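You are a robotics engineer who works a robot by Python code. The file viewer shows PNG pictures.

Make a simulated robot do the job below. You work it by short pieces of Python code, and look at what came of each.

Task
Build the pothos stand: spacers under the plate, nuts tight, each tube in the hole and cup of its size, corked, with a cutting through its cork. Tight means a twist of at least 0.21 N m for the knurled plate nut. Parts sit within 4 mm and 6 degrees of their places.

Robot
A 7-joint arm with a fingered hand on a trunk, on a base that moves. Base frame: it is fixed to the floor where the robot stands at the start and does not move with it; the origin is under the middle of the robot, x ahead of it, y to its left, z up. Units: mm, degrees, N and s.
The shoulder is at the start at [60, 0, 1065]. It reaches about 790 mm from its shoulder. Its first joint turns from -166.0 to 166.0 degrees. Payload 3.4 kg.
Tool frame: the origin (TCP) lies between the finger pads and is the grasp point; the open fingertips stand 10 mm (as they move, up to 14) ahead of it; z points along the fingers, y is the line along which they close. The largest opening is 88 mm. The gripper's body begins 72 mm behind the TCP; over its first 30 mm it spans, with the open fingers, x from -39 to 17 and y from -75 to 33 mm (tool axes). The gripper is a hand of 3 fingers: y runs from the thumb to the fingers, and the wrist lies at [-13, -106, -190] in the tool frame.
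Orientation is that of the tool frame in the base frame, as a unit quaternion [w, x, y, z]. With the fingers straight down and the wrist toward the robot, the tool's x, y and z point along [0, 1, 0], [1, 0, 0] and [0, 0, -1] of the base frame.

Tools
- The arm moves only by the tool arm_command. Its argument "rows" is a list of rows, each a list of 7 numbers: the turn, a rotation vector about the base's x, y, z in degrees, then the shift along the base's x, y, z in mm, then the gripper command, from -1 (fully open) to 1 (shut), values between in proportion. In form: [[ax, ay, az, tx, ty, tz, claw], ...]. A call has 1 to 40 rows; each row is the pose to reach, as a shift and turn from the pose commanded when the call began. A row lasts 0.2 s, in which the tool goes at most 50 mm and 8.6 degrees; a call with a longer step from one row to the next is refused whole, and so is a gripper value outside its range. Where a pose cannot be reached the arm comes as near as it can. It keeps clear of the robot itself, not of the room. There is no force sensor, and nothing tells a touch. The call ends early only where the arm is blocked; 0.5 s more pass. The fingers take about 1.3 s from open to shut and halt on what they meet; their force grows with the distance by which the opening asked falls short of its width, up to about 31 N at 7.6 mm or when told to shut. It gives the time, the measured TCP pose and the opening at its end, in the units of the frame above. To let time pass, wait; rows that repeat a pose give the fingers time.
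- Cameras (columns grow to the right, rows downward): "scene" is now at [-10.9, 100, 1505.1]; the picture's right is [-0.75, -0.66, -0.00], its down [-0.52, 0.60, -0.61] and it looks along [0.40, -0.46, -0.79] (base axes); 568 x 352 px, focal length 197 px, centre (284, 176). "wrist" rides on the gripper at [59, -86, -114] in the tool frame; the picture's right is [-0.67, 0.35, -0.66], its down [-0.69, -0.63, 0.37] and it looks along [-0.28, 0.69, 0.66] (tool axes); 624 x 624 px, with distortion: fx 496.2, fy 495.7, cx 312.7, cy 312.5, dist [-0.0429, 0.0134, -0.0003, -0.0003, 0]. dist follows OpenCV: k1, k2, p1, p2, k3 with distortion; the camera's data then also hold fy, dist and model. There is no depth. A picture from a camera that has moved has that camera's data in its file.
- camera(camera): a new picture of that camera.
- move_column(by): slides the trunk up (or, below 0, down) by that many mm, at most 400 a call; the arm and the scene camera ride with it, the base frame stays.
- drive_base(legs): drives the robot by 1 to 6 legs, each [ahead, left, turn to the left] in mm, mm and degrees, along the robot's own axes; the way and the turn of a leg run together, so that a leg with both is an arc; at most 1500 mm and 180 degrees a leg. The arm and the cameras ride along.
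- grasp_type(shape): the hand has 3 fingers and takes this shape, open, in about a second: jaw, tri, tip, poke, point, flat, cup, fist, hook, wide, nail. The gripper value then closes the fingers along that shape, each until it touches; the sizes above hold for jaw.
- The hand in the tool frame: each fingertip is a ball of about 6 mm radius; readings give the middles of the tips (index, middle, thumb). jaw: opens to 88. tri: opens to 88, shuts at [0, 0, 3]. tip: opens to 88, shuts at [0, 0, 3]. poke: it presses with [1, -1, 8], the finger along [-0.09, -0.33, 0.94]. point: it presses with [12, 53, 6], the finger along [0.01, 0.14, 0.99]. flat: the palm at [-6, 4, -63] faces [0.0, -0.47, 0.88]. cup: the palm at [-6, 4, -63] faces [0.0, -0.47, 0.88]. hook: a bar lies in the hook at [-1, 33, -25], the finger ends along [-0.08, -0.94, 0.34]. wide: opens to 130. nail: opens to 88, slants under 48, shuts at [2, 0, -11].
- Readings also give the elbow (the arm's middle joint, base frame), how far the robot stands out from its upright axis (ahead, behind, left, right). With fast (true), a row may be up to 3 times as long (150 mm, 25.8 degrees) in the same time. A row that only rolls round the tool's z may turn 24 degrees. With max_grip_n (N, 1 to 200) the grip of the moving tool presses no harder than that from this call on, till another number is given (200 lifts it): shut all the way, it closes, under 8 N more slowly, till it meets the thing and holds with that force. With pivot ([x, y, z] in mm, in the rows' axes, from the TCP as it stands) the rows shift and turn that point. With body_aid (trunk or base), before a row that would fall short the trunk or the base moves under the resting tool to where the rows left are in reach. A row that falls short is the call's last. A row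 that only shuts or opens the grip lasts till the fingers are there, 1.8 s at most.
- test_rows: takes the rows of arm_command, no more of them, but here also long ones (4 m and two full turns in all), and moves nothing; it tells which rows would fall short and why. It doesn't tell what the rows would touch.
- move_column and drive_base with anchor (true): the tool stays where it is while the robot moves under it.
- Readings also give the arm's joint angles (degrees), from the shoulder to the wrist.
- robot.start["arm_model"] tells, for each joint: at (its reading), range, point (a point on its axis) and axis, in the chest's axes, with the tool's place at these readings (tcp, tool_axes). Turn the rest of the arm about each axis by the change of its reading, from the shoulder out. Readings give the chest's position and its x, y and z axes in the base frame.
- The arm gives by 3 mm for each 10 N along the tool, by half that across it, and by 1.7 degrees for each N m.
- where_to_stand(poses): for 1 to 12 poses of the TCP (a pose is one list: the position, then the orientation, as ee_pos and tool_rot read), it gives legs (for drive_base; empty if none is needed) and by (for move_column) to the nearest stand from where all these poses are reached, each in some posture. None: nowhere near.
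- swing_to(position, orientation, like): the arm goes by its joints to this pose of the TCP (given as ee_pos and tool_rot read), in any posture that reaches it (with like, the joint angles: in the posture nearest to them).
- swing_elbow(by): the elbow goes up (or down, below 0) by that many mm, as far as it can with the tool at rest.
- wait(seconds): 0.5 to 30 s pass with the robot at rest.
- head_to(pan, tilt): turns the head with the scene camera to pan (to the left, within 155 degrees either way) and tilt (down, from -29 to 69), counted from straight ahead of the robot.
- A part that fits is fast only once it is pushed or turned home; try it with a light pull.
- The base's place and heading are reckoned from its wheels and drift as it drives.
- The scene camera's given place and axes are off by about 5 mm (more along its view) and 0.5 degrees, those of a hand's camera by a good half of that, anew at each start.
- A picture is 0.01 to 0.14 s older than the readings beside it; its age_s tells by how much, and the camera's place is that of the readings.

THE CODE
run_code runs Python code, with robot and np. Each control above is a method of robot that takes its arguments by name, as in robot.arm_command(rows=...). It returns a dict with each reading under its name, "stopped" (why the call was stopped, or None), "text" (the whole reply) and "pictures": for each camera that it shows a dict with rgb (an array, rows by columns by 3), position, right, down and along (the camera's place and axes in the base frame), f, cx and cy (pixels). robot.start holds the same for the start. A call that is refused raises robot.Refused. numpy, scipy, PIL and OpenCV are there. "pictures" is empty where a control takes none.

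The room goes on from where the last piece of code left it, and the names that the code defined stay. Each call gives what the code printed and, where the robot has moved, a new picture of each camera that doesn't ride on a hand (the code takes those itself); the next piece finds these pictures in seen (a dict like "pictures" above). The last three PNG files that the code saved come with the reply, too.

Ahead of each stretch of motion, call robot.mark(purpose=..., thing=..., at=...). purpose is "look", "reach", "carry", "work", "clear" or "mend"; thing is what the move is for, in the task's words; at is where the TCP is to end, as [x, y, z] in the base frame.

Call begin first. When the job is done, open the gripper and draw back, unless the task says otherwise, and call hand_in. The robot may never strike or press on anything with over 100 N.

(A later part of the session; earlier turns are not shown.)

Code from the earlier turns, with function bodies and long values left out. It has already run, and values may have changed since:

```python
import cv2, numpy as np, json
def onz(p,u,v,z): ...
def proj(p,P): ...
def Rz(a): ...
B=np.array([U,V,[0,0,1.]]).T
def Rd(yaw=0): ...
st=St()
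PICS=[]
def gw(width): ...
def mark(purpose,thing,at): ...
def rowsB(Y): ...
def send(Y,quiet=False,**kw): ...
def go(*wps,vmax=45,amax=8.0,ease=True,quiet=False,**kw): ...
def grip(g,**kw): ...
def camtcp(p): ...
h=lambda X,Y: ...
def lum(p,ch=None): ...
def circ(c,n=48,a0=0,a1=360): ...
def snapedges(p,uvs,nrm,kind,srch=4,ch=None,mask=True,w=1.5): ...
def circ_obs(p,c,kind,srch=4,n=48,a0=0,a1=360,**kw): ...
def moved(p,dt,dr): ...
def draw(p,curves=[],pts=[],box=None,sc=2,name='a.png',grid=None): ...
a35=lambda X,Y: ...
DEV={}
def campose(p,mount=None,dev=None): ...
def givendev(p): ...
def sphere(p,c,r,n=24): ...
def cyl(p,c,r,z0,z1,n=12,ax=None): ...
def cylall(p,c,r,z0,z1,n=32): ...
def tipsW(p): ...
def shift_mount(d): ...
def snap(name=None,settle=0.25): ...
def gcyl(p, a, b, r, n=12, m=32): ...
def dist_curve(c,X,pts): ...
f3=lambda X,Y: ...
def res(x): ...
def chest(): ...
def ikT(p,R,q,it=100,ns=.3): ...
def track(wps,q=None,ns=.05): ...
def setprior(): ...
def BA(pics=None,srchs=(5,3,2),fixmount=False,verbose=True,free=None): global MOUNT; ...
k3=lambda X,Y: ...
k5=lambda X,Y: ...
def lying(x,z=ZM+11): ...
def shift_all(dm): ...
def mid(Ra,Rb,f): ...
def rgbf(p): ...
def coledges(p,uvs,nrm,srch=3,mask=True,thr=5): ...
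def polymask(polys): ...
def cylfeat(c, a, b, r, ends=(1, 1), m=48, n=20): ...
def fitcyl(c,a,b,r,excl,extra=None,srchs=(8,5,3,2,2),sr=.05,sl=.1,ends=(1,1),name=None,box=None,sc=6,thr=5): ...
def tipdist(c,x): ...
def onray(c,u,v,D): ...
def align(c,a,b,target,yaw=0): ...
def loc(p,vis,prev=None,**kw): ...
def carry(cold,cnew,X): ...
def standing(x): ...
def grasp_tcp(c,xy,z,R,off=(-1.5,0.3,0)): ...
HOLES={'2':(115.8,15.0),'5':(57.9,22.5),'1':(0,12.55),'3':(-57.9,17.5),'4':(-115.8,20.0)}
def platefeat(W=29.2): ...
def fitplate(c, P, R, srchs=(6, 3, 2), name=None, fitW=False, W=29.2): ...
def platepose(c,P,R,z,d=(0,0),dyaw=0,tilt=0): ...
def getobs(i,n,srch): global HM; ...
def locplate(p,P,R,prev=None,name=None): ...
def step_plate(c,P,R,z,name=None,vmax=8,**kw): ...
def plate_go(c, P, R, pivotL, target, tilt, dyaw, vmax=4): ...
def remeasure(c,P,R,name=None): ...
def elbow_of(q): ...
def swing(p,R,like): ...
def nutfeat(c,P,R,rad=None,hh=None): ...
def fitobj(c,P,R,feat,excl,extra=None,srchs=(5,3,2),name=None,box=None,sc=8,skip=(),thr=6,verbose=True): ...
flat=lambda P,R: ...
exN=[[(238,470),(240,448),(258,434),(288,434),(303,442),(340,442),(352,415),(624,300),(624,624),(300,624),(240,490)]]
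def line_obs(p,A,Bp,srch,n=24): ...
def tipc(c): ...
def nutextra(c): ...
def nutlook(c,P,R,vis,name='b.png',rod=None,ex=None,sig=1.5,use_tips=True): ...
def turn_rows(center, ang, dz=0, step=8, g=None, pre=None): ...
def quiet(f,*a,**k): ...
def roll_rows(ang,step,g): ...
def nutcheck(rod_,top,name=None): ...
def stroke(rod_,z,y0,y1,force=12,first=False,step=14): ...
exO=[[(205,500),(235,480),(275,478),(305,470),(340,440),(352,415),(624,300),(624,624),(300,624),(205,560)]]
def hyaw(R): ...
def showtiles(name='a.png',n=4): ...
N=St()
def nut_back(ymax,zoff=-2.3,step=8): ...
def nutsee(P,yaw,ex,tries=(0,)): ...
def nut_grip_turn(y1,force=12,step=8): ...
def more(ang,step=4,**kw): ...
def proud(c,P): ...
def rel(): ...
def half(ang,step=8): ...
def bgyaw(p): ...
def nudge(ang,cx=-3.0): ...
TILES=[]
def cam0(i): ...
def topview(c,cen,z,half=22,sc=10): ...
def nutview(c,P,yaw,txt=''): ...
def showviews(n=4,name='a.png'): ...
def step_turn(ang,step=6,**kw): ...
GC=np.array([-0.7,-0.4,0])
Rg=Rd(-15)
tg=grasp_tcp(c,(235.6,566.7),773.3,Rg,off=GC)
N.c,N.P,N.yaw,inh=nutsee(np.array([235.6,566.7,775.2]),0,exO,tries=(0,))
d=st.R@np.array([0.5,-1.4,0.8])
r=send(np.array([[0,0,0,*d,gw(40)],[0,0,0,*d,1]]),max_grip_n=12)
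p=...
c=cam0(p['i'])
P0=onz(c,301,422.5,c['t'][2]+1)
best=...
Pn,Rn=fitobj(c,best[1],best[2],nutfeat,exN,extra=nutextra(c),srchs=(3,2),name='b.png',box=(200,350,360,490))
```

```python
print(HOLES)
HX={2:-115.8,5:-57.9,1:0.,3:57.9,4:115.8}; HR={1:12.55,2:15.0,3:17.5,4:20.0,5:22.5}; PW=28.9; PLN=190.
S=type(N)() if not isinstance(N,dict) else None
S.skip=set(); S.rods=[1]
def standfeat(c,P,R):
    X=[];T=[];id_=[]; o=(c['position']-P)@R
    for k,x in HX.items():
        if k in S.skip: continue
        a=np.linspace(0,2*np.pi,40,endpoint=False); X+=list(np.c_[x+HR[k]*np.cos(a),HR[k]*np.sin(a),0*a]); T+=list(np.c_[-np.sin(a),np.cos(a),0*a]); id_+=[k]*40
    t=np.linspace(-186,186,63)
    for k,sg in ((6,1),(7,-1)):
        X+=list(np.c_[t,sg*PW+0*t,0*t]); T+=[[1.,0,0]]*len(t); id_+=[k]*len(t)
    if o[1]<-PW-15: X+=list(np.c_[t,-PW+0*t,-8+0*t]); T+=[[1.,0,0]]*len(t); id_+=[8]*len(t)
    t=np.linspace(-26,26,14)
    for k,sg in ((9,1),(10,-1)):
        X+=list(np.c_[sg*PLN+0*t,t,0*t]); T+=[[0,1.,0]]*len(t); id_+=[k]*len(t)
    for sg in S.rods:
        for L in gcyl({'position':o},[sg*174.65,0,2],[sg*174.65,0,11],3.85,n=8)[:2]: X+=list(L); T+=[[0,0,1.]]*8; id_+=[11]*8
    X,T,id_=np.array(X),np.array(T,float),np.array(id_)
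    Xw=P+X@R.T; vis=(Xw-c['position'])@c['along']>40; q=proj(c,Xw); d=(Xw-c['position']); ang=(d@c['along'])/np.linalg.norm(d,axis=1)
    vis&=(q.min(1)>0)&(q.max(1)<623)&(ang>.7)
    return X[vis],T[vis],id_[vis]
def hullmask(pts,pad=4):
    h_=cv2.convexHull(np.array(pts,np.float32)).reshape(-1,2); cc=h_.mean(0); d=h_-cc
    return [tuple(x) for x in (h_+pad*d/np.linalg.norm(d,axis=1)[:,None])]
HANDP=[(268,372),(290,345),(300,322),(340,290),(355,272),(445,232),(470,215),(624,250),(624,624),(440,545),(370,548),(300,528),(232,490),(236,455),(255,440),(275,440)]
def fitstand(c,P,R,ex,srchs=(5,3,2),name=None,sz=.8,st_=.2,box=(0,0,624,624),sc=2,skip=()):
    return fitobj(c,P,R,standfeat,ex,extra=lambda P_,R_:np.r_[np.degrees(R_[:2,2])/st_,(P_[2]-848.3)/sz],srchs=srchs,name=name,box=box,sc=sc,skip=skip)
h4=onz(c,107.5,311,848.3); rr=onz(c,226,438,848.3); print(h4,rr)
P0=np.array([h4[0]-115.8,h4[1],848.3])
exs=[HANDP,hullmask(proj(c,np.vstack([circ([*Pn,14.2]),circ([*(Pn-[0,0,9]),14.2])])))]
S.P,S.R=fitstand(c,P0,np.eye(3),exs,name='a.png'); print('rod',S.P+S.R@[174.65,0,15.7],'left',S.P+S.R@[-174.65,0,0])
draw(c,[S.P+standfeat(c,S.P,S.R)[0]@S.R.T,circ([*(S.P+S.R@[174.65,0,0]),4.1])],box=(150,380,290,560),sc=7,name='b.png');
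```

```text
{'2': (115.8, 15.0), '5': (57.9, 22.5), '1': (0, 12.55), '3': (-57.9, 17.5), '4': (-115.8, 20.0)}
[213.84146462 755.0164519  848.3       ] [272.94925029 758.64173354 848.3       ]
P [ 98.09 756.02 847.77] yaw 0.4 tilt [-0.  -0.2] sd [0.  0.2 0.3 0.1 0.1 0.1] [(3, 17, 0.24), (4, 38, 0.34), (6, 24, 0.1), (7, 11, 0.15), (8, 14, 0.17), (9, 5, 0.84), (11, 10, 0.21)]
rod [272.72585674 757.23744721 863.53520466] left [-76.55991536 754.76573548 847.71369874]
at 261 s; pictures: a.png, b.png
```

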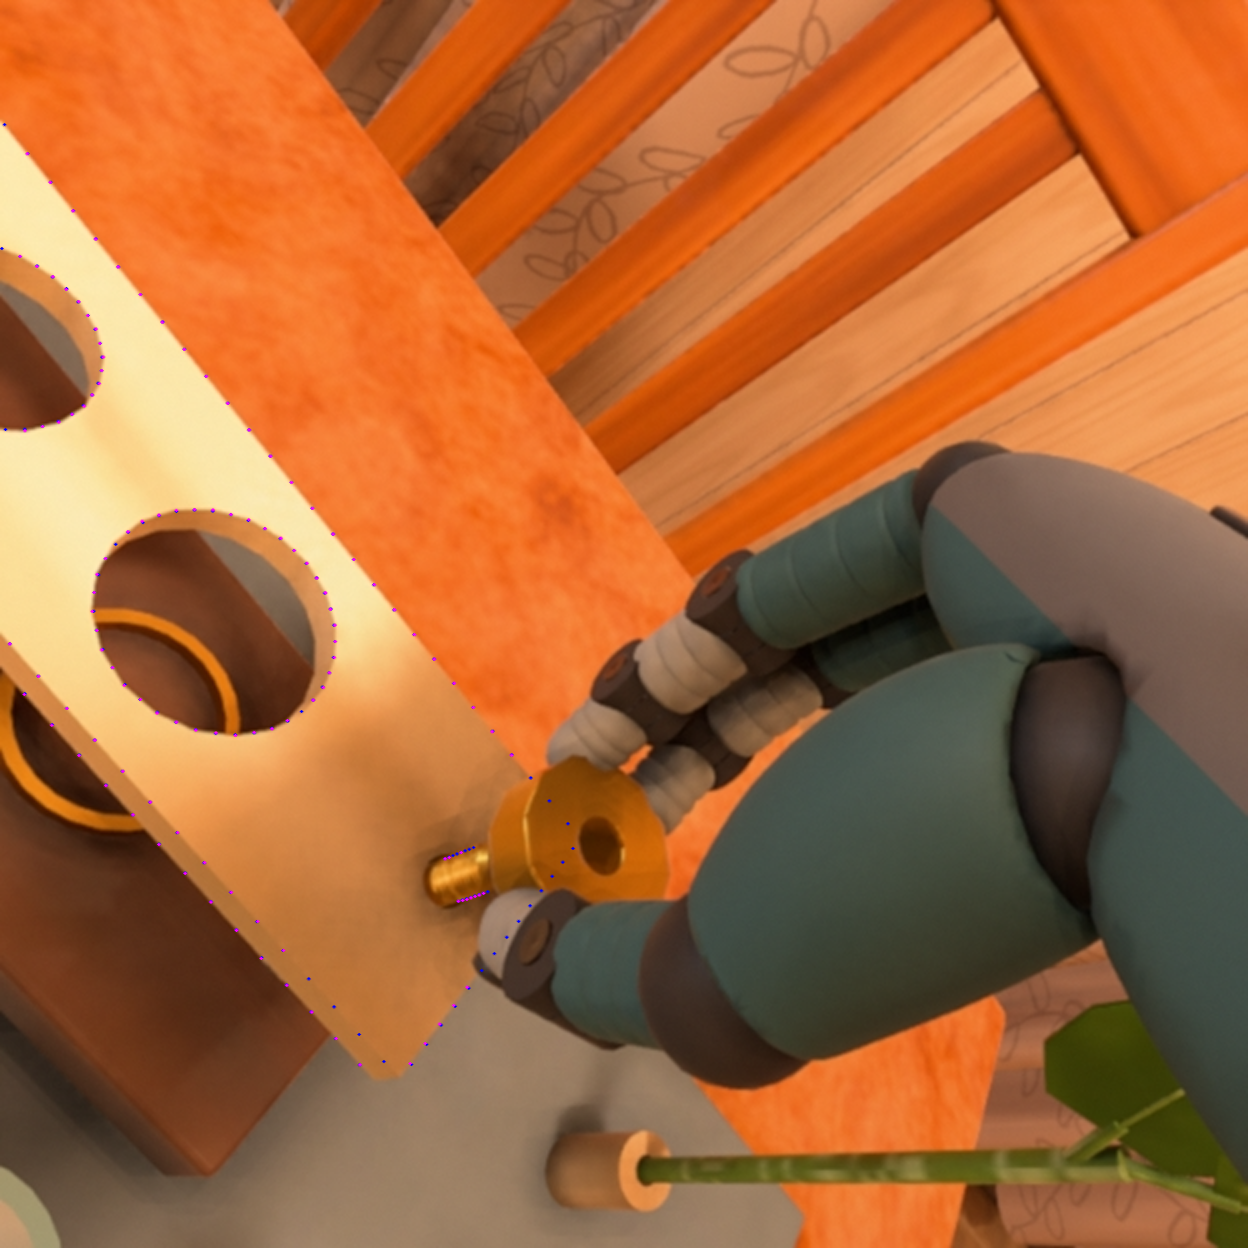

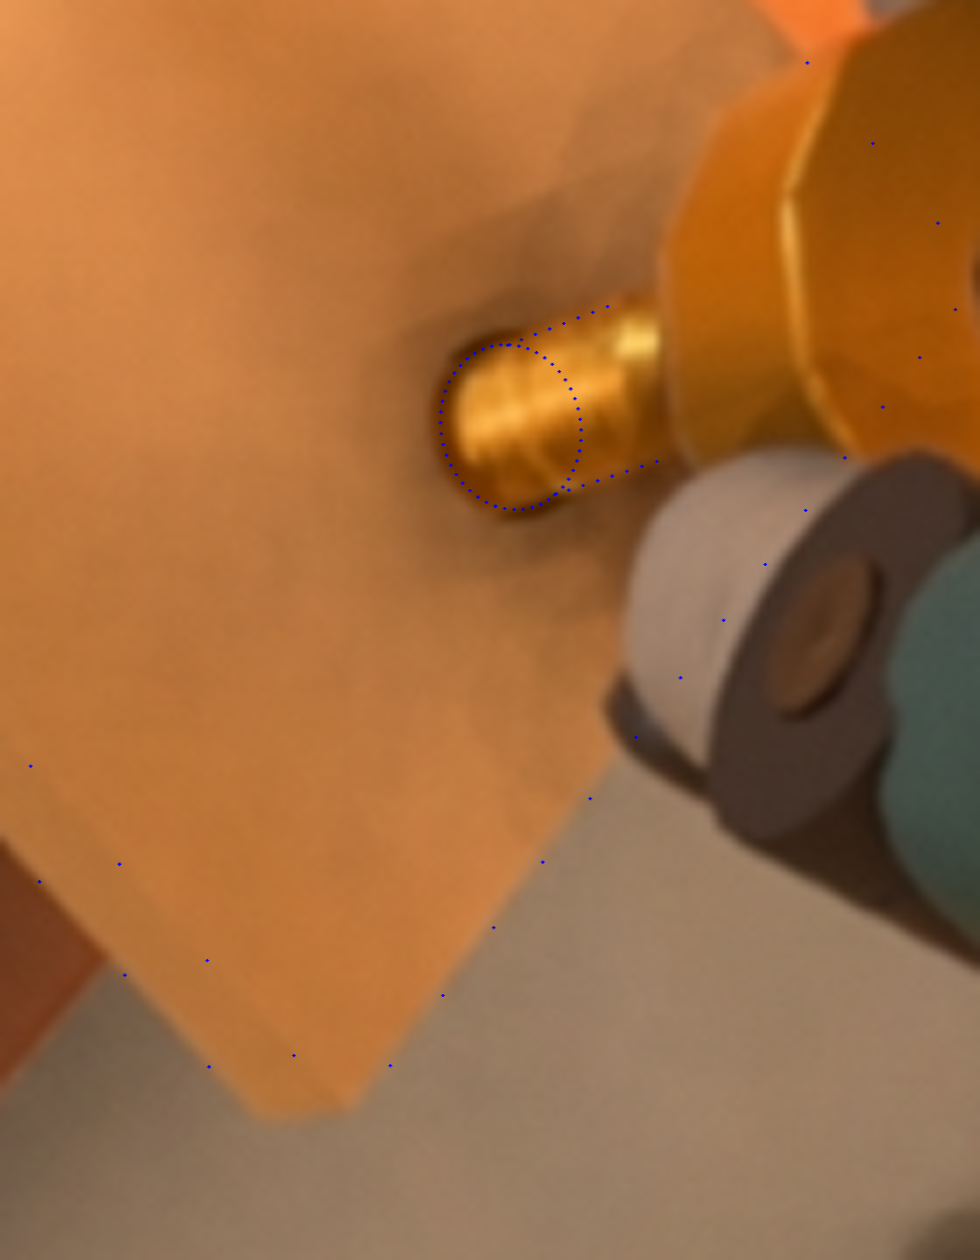

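```python
PLN=189.7
rod=S.P+S.R@[174.65,0,15.7]
tp,tR=align(c,Pn-12*Rn[:,2],Pn,rod+[0,0,4.5]); print(tp,tR@[0,0,1])
go((tp+[0,0,3],tR),(tp,tR),vmax=10)
def look(name=None,settle=.2):
    p=quiet(snap,name,settle); c=cam0(p['i']); g=givendev(p); DEV[p['i']]=np.r_[c['t']-p['cp'],g[3:]/2]; return c
def seenut(cold,Pn,Rn,name='b.png',verbose=True):
    cn=look(); Pn,Rn=fitobj(cn,carry(cold,cn,Pn)[0],cn['Rt']@cold['Rt'].T@Rn,nutfeat,exN,extra=nutextra(cn),srchs=(5,3,2),name=name,box=(200,350,360,490),verbose=verbose)
    exs=[HANDP,hullmask(proj(cn,np.vstack([circ([*Pn,14.2]),circ([*(Pn-[0,0,9]),14.2])])))]
    P,R=fitstand(cn,S.P,S.R,exs,name='a.png'); rod=P+R@[174.65,0,15.7]
    print('pic',cn['i'],'in hand',(cn['Rt'].T@(Pn-cn['t'])).round(2),'rod',rod.round(2),'nut bottom - rod top',(Pn-12*Rn[:,2]-rod).round(2),'top over plate',round(Pn[2]-rod[2]+15.7,2))
    return cn,Pn,Rn,rod
c,Pn,Rn,rod=seenut(c,Pn,Rn)
```

```text
[271.04034235 757.41952335 878.68871775] [ 0.02310572  0.04235735 -0.99883531]
t 261.8 p [271.3 757.8 877.5] dp [ 0.3  0.4 -1.2] dR [-0.17 -0.04 -0.17] w 18.8 q [ 60.  64.  62.  83. -61.  29.   1.] stop None
P [271.99 756.75 880.46] yaw 28.6 tilt [-2.2 -1. ] sd [0.1 0.3 0.3 0.5 0.5 1.4] [(0, 11, 0.18), (1, 6, 0.44), (2, 20, 0.27), (3, 9, 0.21)]
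P [ 98.69 756.78 848.42] yaw 0.4 tilt [-0.1 -0.3] sd [0.  0.2 0.2 0.1 0.1 0.1] [(3, 19, 0.16), (4, 39, 0.27), (6, 24, 0.08), (7, 11, 0.12), (8, 14, 0.17), (9, 4, 0.18)]
pic 91 in hand [-0.87 -1.32 -2.28] rod [273.31 757.89 864.32] nut bottom - rod top [-0.86 -0.94  4.15] top over plate 31.84
at 262 s; pictures: scene, b.png, a.png
```

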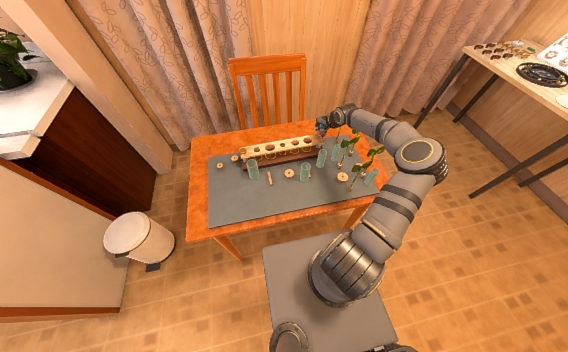

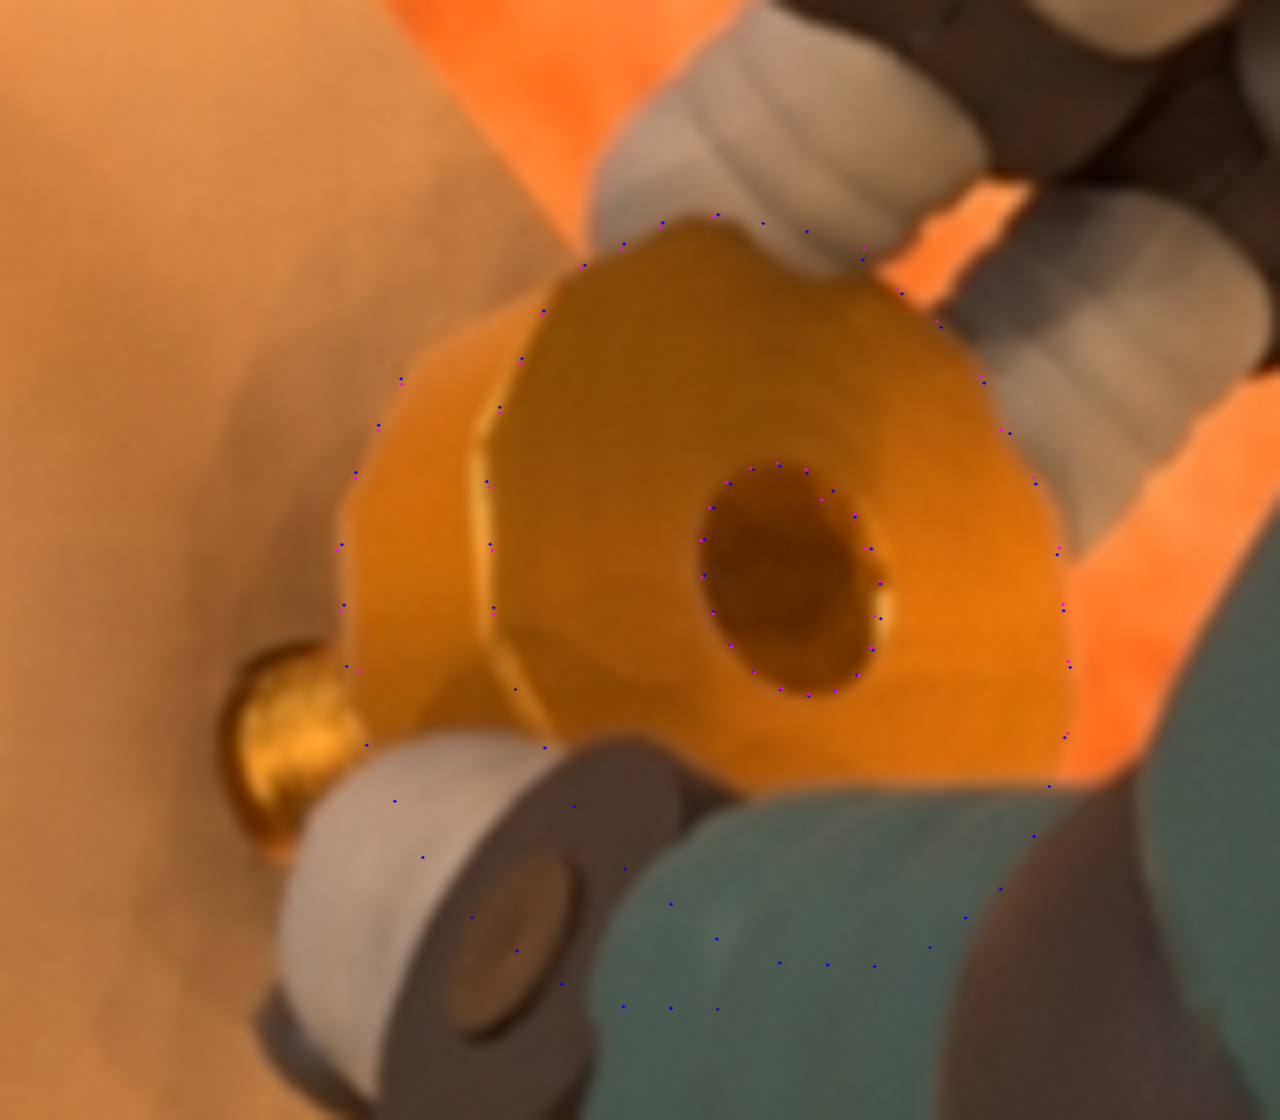

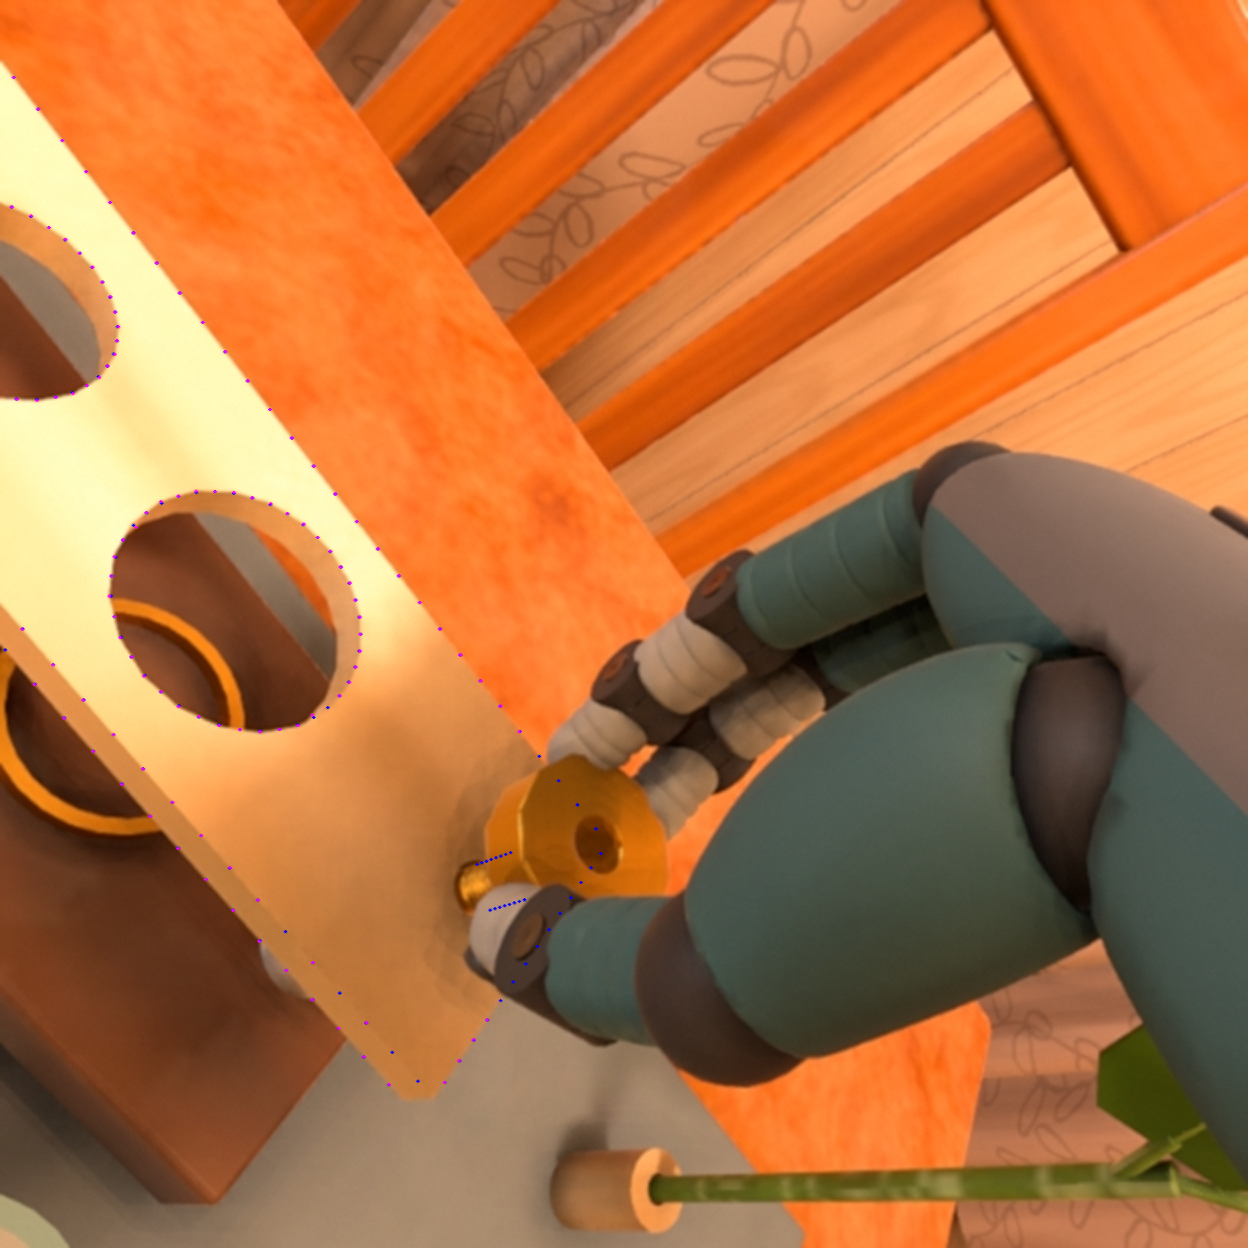

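```python
Rv=Rd(10); Rf=Rv@st.R.T
a=Pn-8*Rn[:,2]
tn=rod+[0,0,4+2.5]-Rf@(a-c['t']); tp=st.p+(tn-c['t']); print(tp)
go((tp,Rv),vmax=3); go((tp-[0,0,7],Rv),vmax=2.5)
c,Pn,Rn,rod=seenut(c,Pn,Rn); print(st.r['fingertips'],givendev(PICS[-1]).round(2))
```

```text
[272.18774363 758.66908615 877.0213184 ]
t 262.5 p [272.5 760.2 876.9] dp [ 0.3  1.5 -0.1] dR [-0.    0.   -0.01] w 18.7 q [ 59.  66.  63.  79. -58.  33.  -2.] stop None
t 263.8 p [270.9 759.2 870.3] dp [-1.3  0.6  0.3] dR [ 0.06  0.1  -0.01] w 18.7 q [ 59.  67.  62.  79. -59.  32.  -2.] stop None
P [273.11 758.51 872.55] yaw 31.4 tilt [-0.1  1.3] sd [0.1 0.3 0.4 0.5 0.6 1.4] [(0, 10, 0.22), (1, 6, 0.27), (2, 20, 0.15), (3, 9, 0.18)]
P [ 98.41 757.15 848.42] yaw 0.5 tilt [-0.1 -0.2] sd [0.  0.2 0.2 0.1 0.1 0.1] [(3, 19, 0.25), (4, 39, 0.35), (6, 24, 0.04), (7, 12, 0.13), (8, 15, 0.18), (9, 3, 0.21)]
pic 92 in hand [-1.57 -1.1  -2.2 ] rod [273.03 758.61 864.39] nut bottom - rod top [ 0.1  -0.37 -3.83] top over plate 23.87
[[5.1, 12.7, 3.4], [-10.3, 14.6, 2.7], [1.0, -17.8, 1.5]] [-0.78  1.07  0.57  0.22  0.24 -0.16]
at 264 s; pictures: scene, b.png, a.png
```

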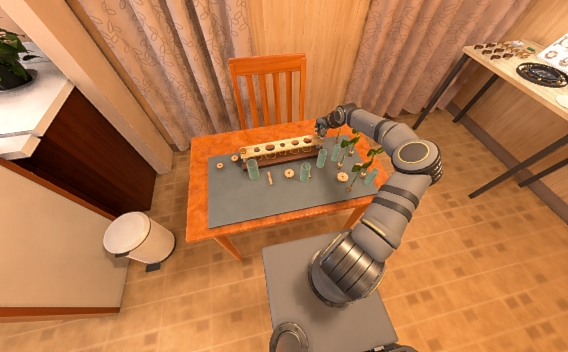

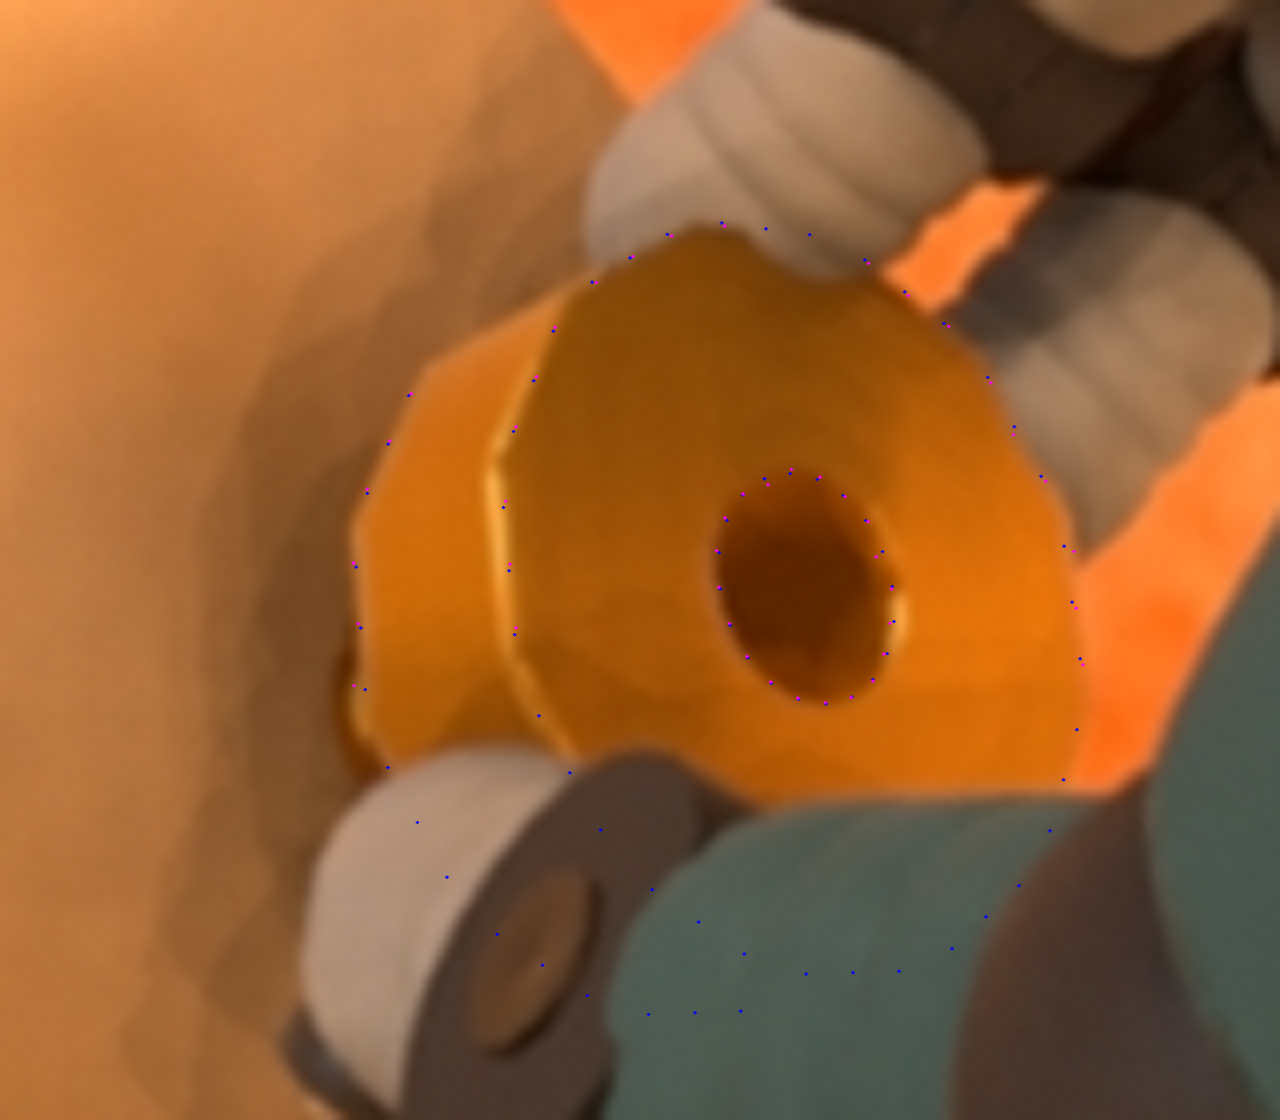

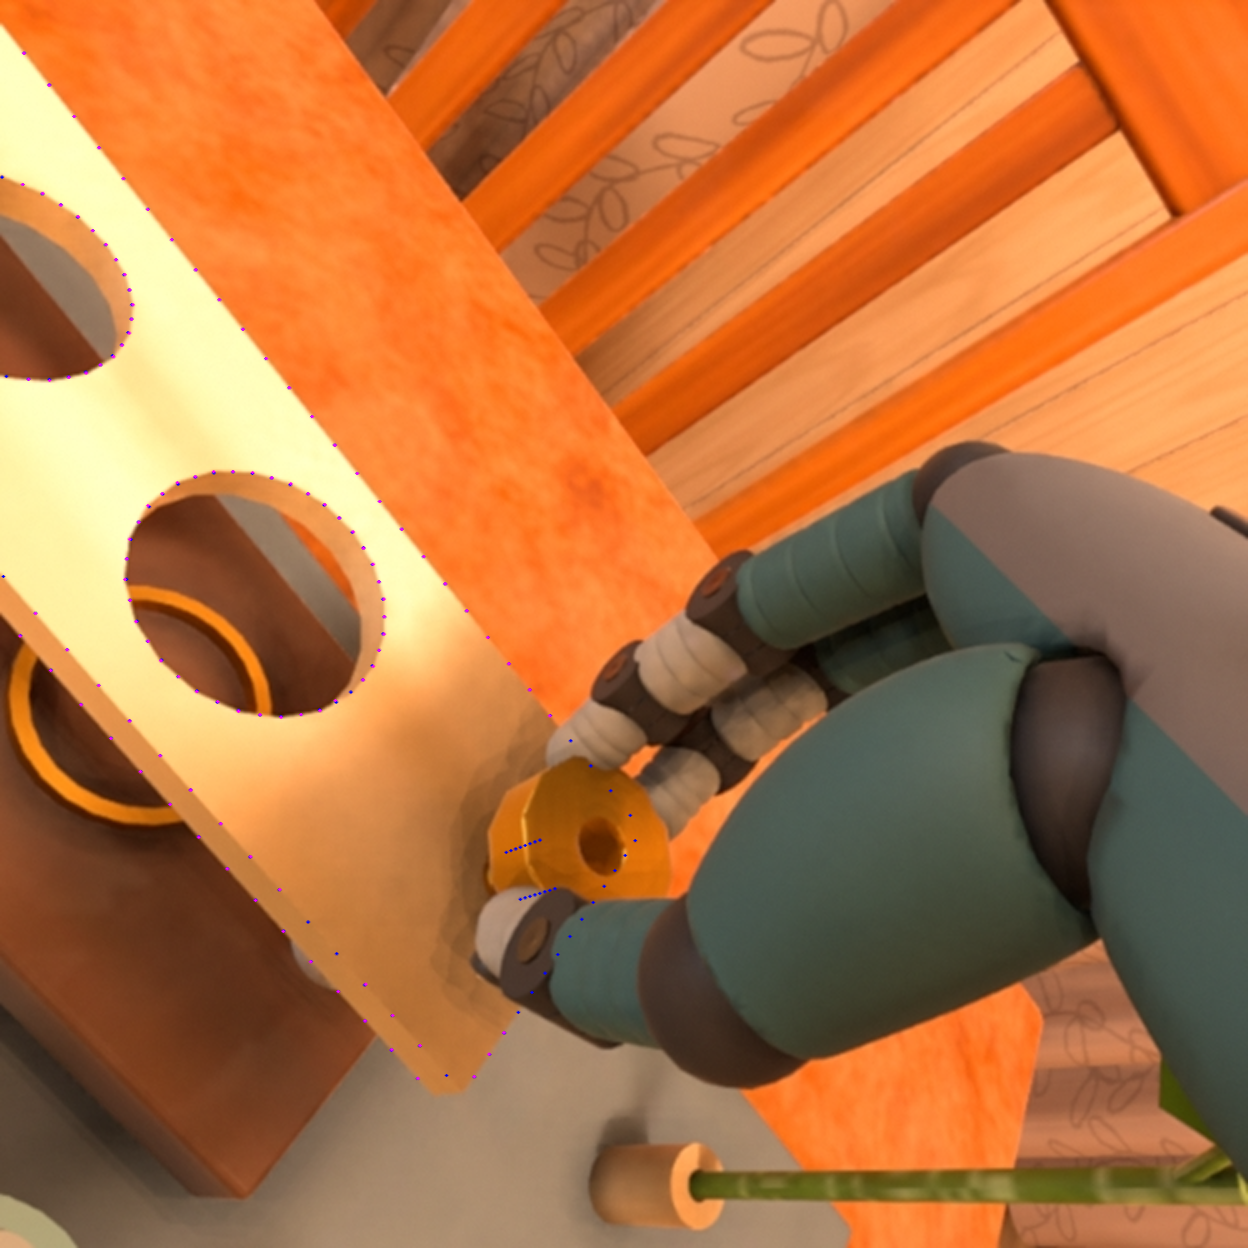

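```python
go((st.p-[0,0,6.9],Rv),vmax=2.5)
c,Pn,Rn,rod=seenut(c,Pn,Rn); print(st.r['fingertips'],givendev(PICS[-1]).round(2))
cen=st.p+st.R@np.array([-1.2,-0.8,0])
print(robot.test_rows(rows=rowsB(turn_rows(cen,-105,dz=-.4,step=8)))['text'])
```

```text
t 264.7 p [270.9 758.9 864.8] dp [-1.2  0.3  1.7] dR [ 0.06  0.1  -0.01] w 18.7 q [ 58.  67.  62.  79. -59.  32.  -2.] stop None
P [273.12 758.45 866.91] yaw 29.4 tilt [1.2 1.6] sd [0.1 0.3 0.3 0.5 0.5 1.3] [(0, 12, 0.23), (1, 9, 0.33), (2, 20, 0.21), (3, 9, 0.27)]
P [ 98.21 756.75 848.56] yaw 0.5 tilt [-0.1 -0.1] sd [0.  0.2 0.2 0.1 0.1 0.1] [(3, 21, 0.36), (4, 39, 0.36), (6, 23, 0.07), (7, 14, 0.14), (8, 15, 0.16), (9, 3, 0.12)]
pic 93 in hand [-1.6  -1.24 -2.33] rod [272.83 758.37 864.5 ] nut bottom - rod top [ 0.03 -0.26 -9.59] top over plate 18.11
[[5.1, 12.7, 3.4], [-10.3, 14.6, 2.7], [1.0, -17.8, 1.5]] [-0.92  1.56  1.98  0.06  0.25 -0.08]
every row is in reach
fingertips at the last pose, as now bent (base frame): [[594.0, -559.0, 860.0], [580.0, -553.0, 860.0], [605.0, -529.0, 861.0]]
at 265 s; pictures: scene, b.png, a.png
```

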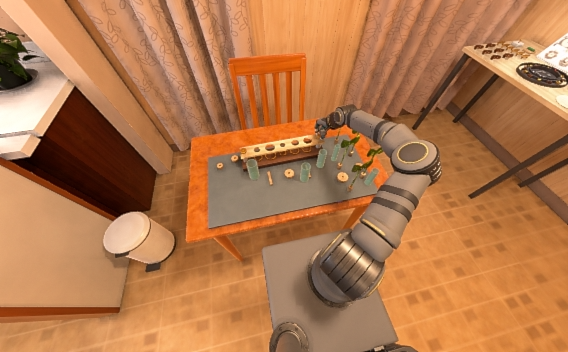

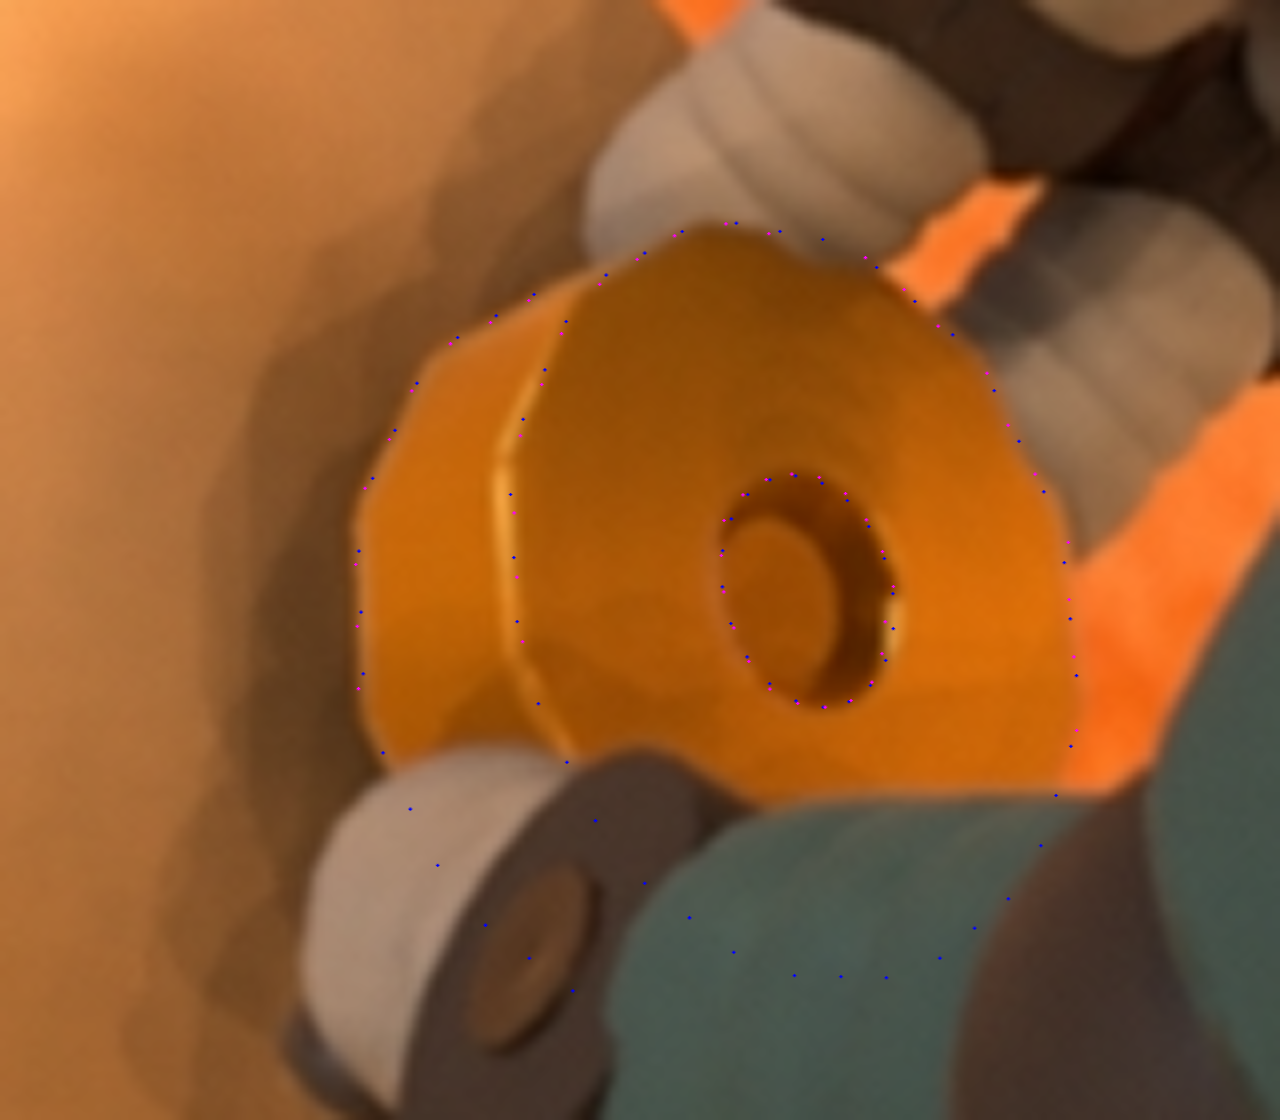

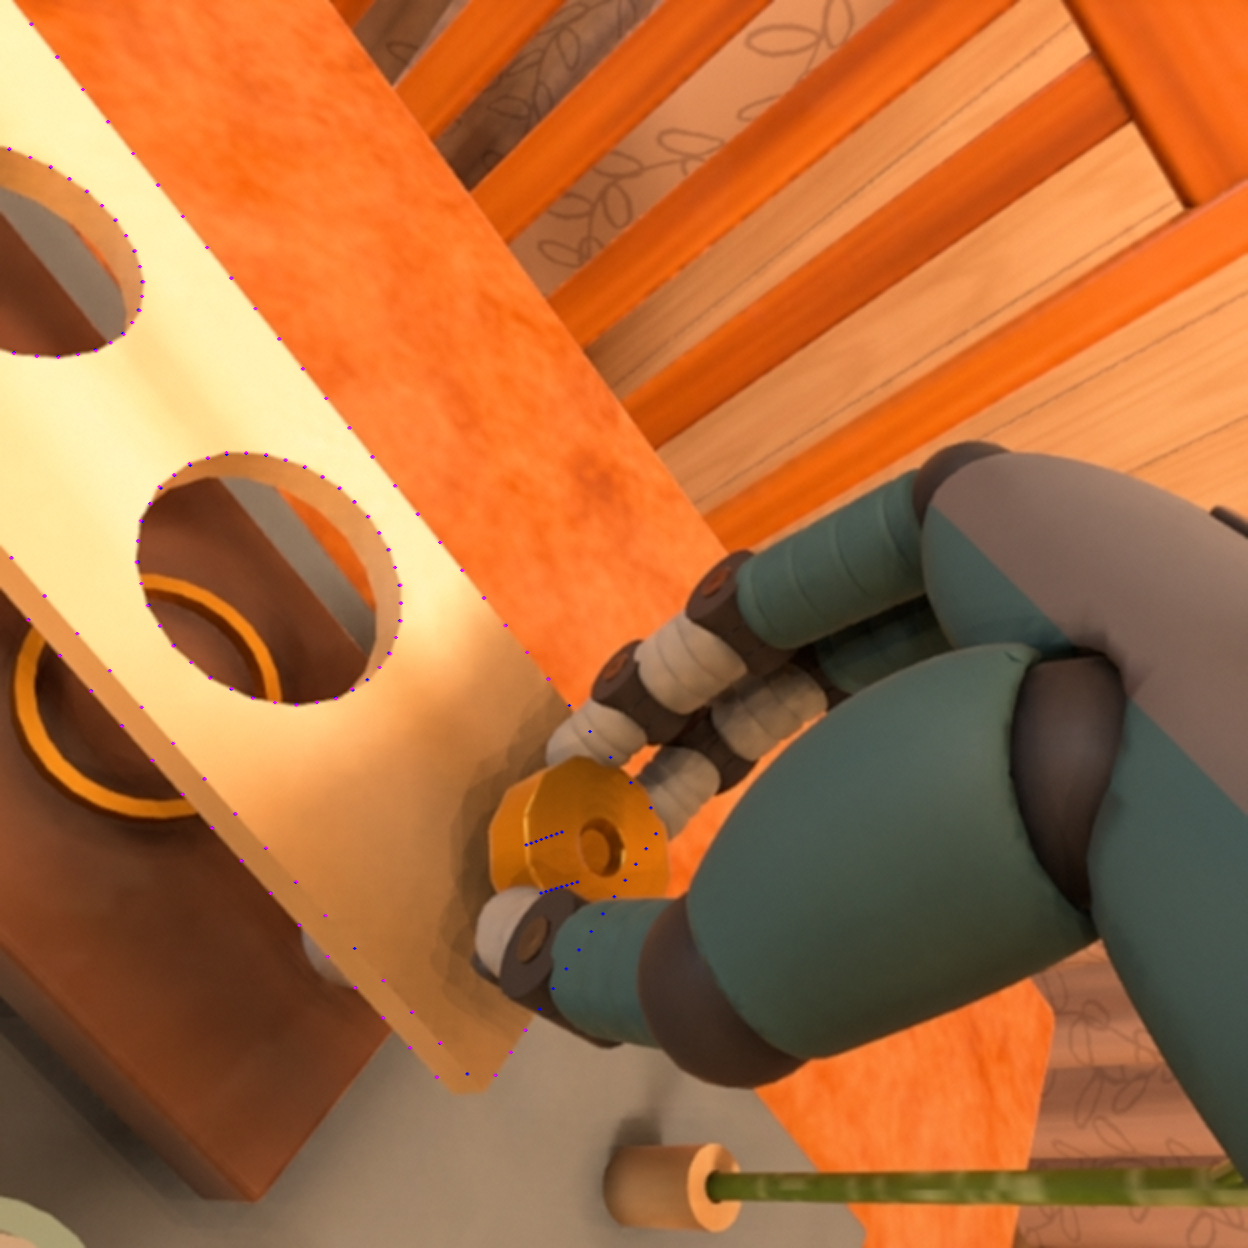

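```python
RODR=np.array([272.9,758.0]); N.P=np.r_[RODR,866.5]; N.top=866.5; N.yaw=29.6; N.turned=0; VIEWS=[]
mark('work','second plate nut',(272.9,758,864))
def nutchk(exp,ex,label):
    y_=N.yaw
    N.c,P,ny,inh=quiet(nutsee,N.P,N.yaw+exp,ex,tries=(0,10,20)); cost=None
    d=(ny-y_-exp+15)%30-15; N.yaw=ny; N.Pm=P
    tp=np.array(st.r['fingertips']); g=givendev(PICS[-1]); gt=st.R.T@g[:3]
    print(label,'pic',N.c['i'],'yaw %.0f'%hyaw(st.R),'slip %.1f'%d,'P',P.round(1),'inh',inh.round(1),'dev',gt.round(1),'dyaw %.2f'%g[5],'w',st.r['grip_width'],tp.round().astype(int).tolist(),'t',st.r['clock'])
    VIEWS.append(nutview(N.c,P,N.yaw,'%.0f'%d)); return d,inh,tp
r=send(turn_rows(np.r_[RODR,0],-105,dz=-.2,step=8)); N.top-=105/360*1.25; N.turned+=105
nutchk(-105,exN,'turn'); showviews(); draw(N.c,name='w.png');
```

```text
t 268.1 p [274.2 759.6 864.8] dp [0.5 1.1 1.9] dR [ 0.17 -0.32  0.04] w 18.8 q [ 13.  67.  22.  48. -60.  78. 110.] stop None
turn pic 94 yaw -95 slip 4.2 P [273.7 758.  866.1] inh [-1.7 -0.8 -1.9] dev [ 1.8  1.8 -1.3] dyaw 0.08 w 18.8 [[5, 14, 3], [-10, 15, 3], [1, -17, 1]] t 268.1
at 268 s; pictures: scene, a.png, w.png
```

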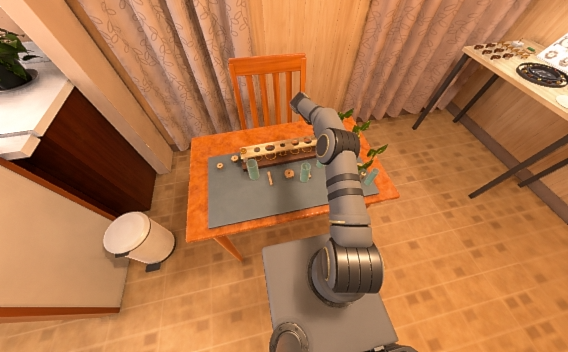

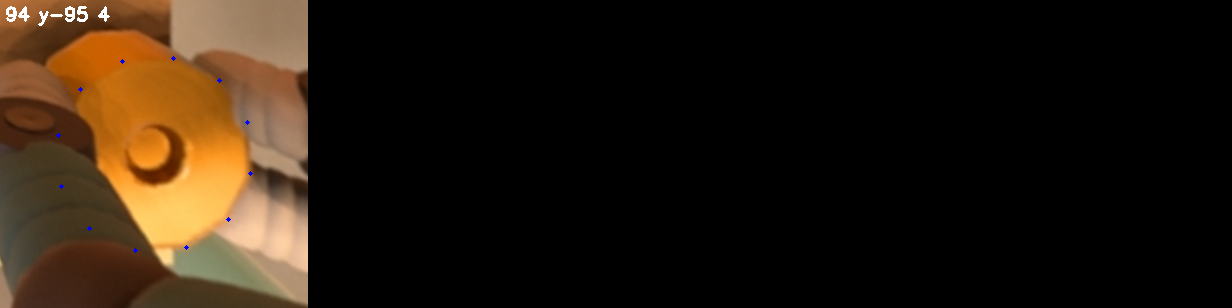

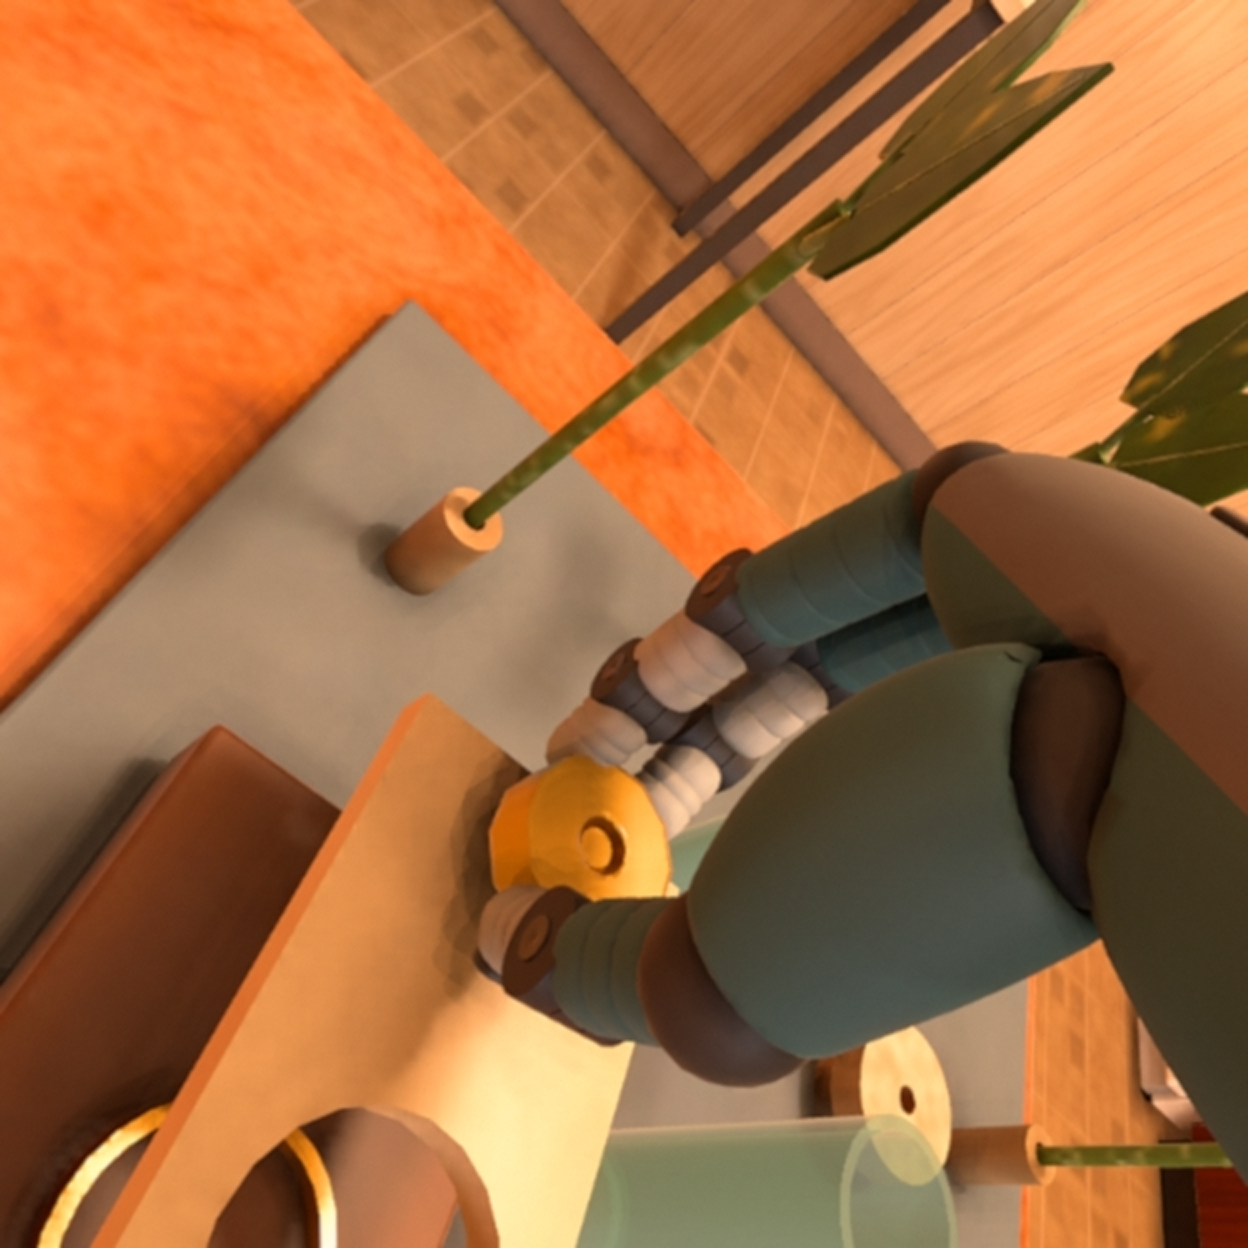

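```python
S.rods=[]
HANDO=[(290,320),(320,298),(340,285),(362,255),(460,225),(480,215),(624,250),(624,624),(440,560),(370,575),(280,580),(205,545),(205,505),(235,490),(262,470),(330,468),(345,440),(325,380),(300,350)]
def nutz(c,ex=None,hand=None,name=None):
    ex=ex or exN
    exs=[hand or HANDP,hullmask(proj(c,np.vstack([circ([*RODR,N.top,14.5]),circ([*RODR,N.top-9,14.5])])))]
    P,R=quiet(fitstand,c,S.P,S.R,exs,name=name); rod=P+R@[174.65,0,0]
    Pn,Rn=fitobj(c,rod+[0,0,N.top-848.3],Rz(N.yaw),nutfeat,ex,extra=lambda P_,R_:np.r_[np.degrees(R_[:2,2])/.3,(P_[:2]-rod[:2])/.1],srchs=(5,3,2),verbose=False,skip=(2,))
    print('    rod',rod.round(1),'nut top over plate %.2f'%(Pn[2]-rod[2]),'model %.2f'%(N.top-848.3),'turned',round(N.turned)); return rod,Pn[2]-rod[2]
S.P=np.array([98.3,756.6,848.3]); S.R=Rz(0.45)
nutz(N.c,name='b.png')
def back_rows(y0,gopen):
    d=np.r_[RODR+N.o2,N.top-2.9]-st.p
    Y=roll_rows(y0-hyaw(st.R),18,gopen); Y[:,3:6]=d
    return np.vstack([[0,0,0,0,0,0,gopen],[0,0,0,*d,gopen],Y])
N.o2=np.array([0,0.]); N.yaw-=2
y0=25-((25-(N.yaw+15))%30); print('y0',y0)
send(back_rows(y0,gw(40)))
nutchk(0,exO,'open'); nutz(N.c,exO,HANDO); showviews(); draw(N.c,name='w.png');
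```

```text
rod [273.7 757.6 848.4] nut top over plate 17.45 model 17.84 turned 105
y0 1.8108822897360994
t 271.5 p [273.2 757.6 863.1] dp [ 0.3 -0.4 -0.1] dR [-0.   -0.   -0.01] w 40.3 q [ 55.  62.  55.  83. -62.  27.  13.] stop None
open pic 95 yaw 2 slip 0.6 P [274.6 757.6 866.1] inh [-1.2 -0.2 -2.3] dev [-0.7 -0.  -1.4] dyaw 0.17 w 40.3 [[5, 26, 3], [-9, 26, 3], [0, -27, 1]] t 271.5
    rod [274.1 757.  849.3] nut top over plate 17.63 model 17.84 turned 105
at 271 s; pictures: scene, b.png, a.png, w.png
```

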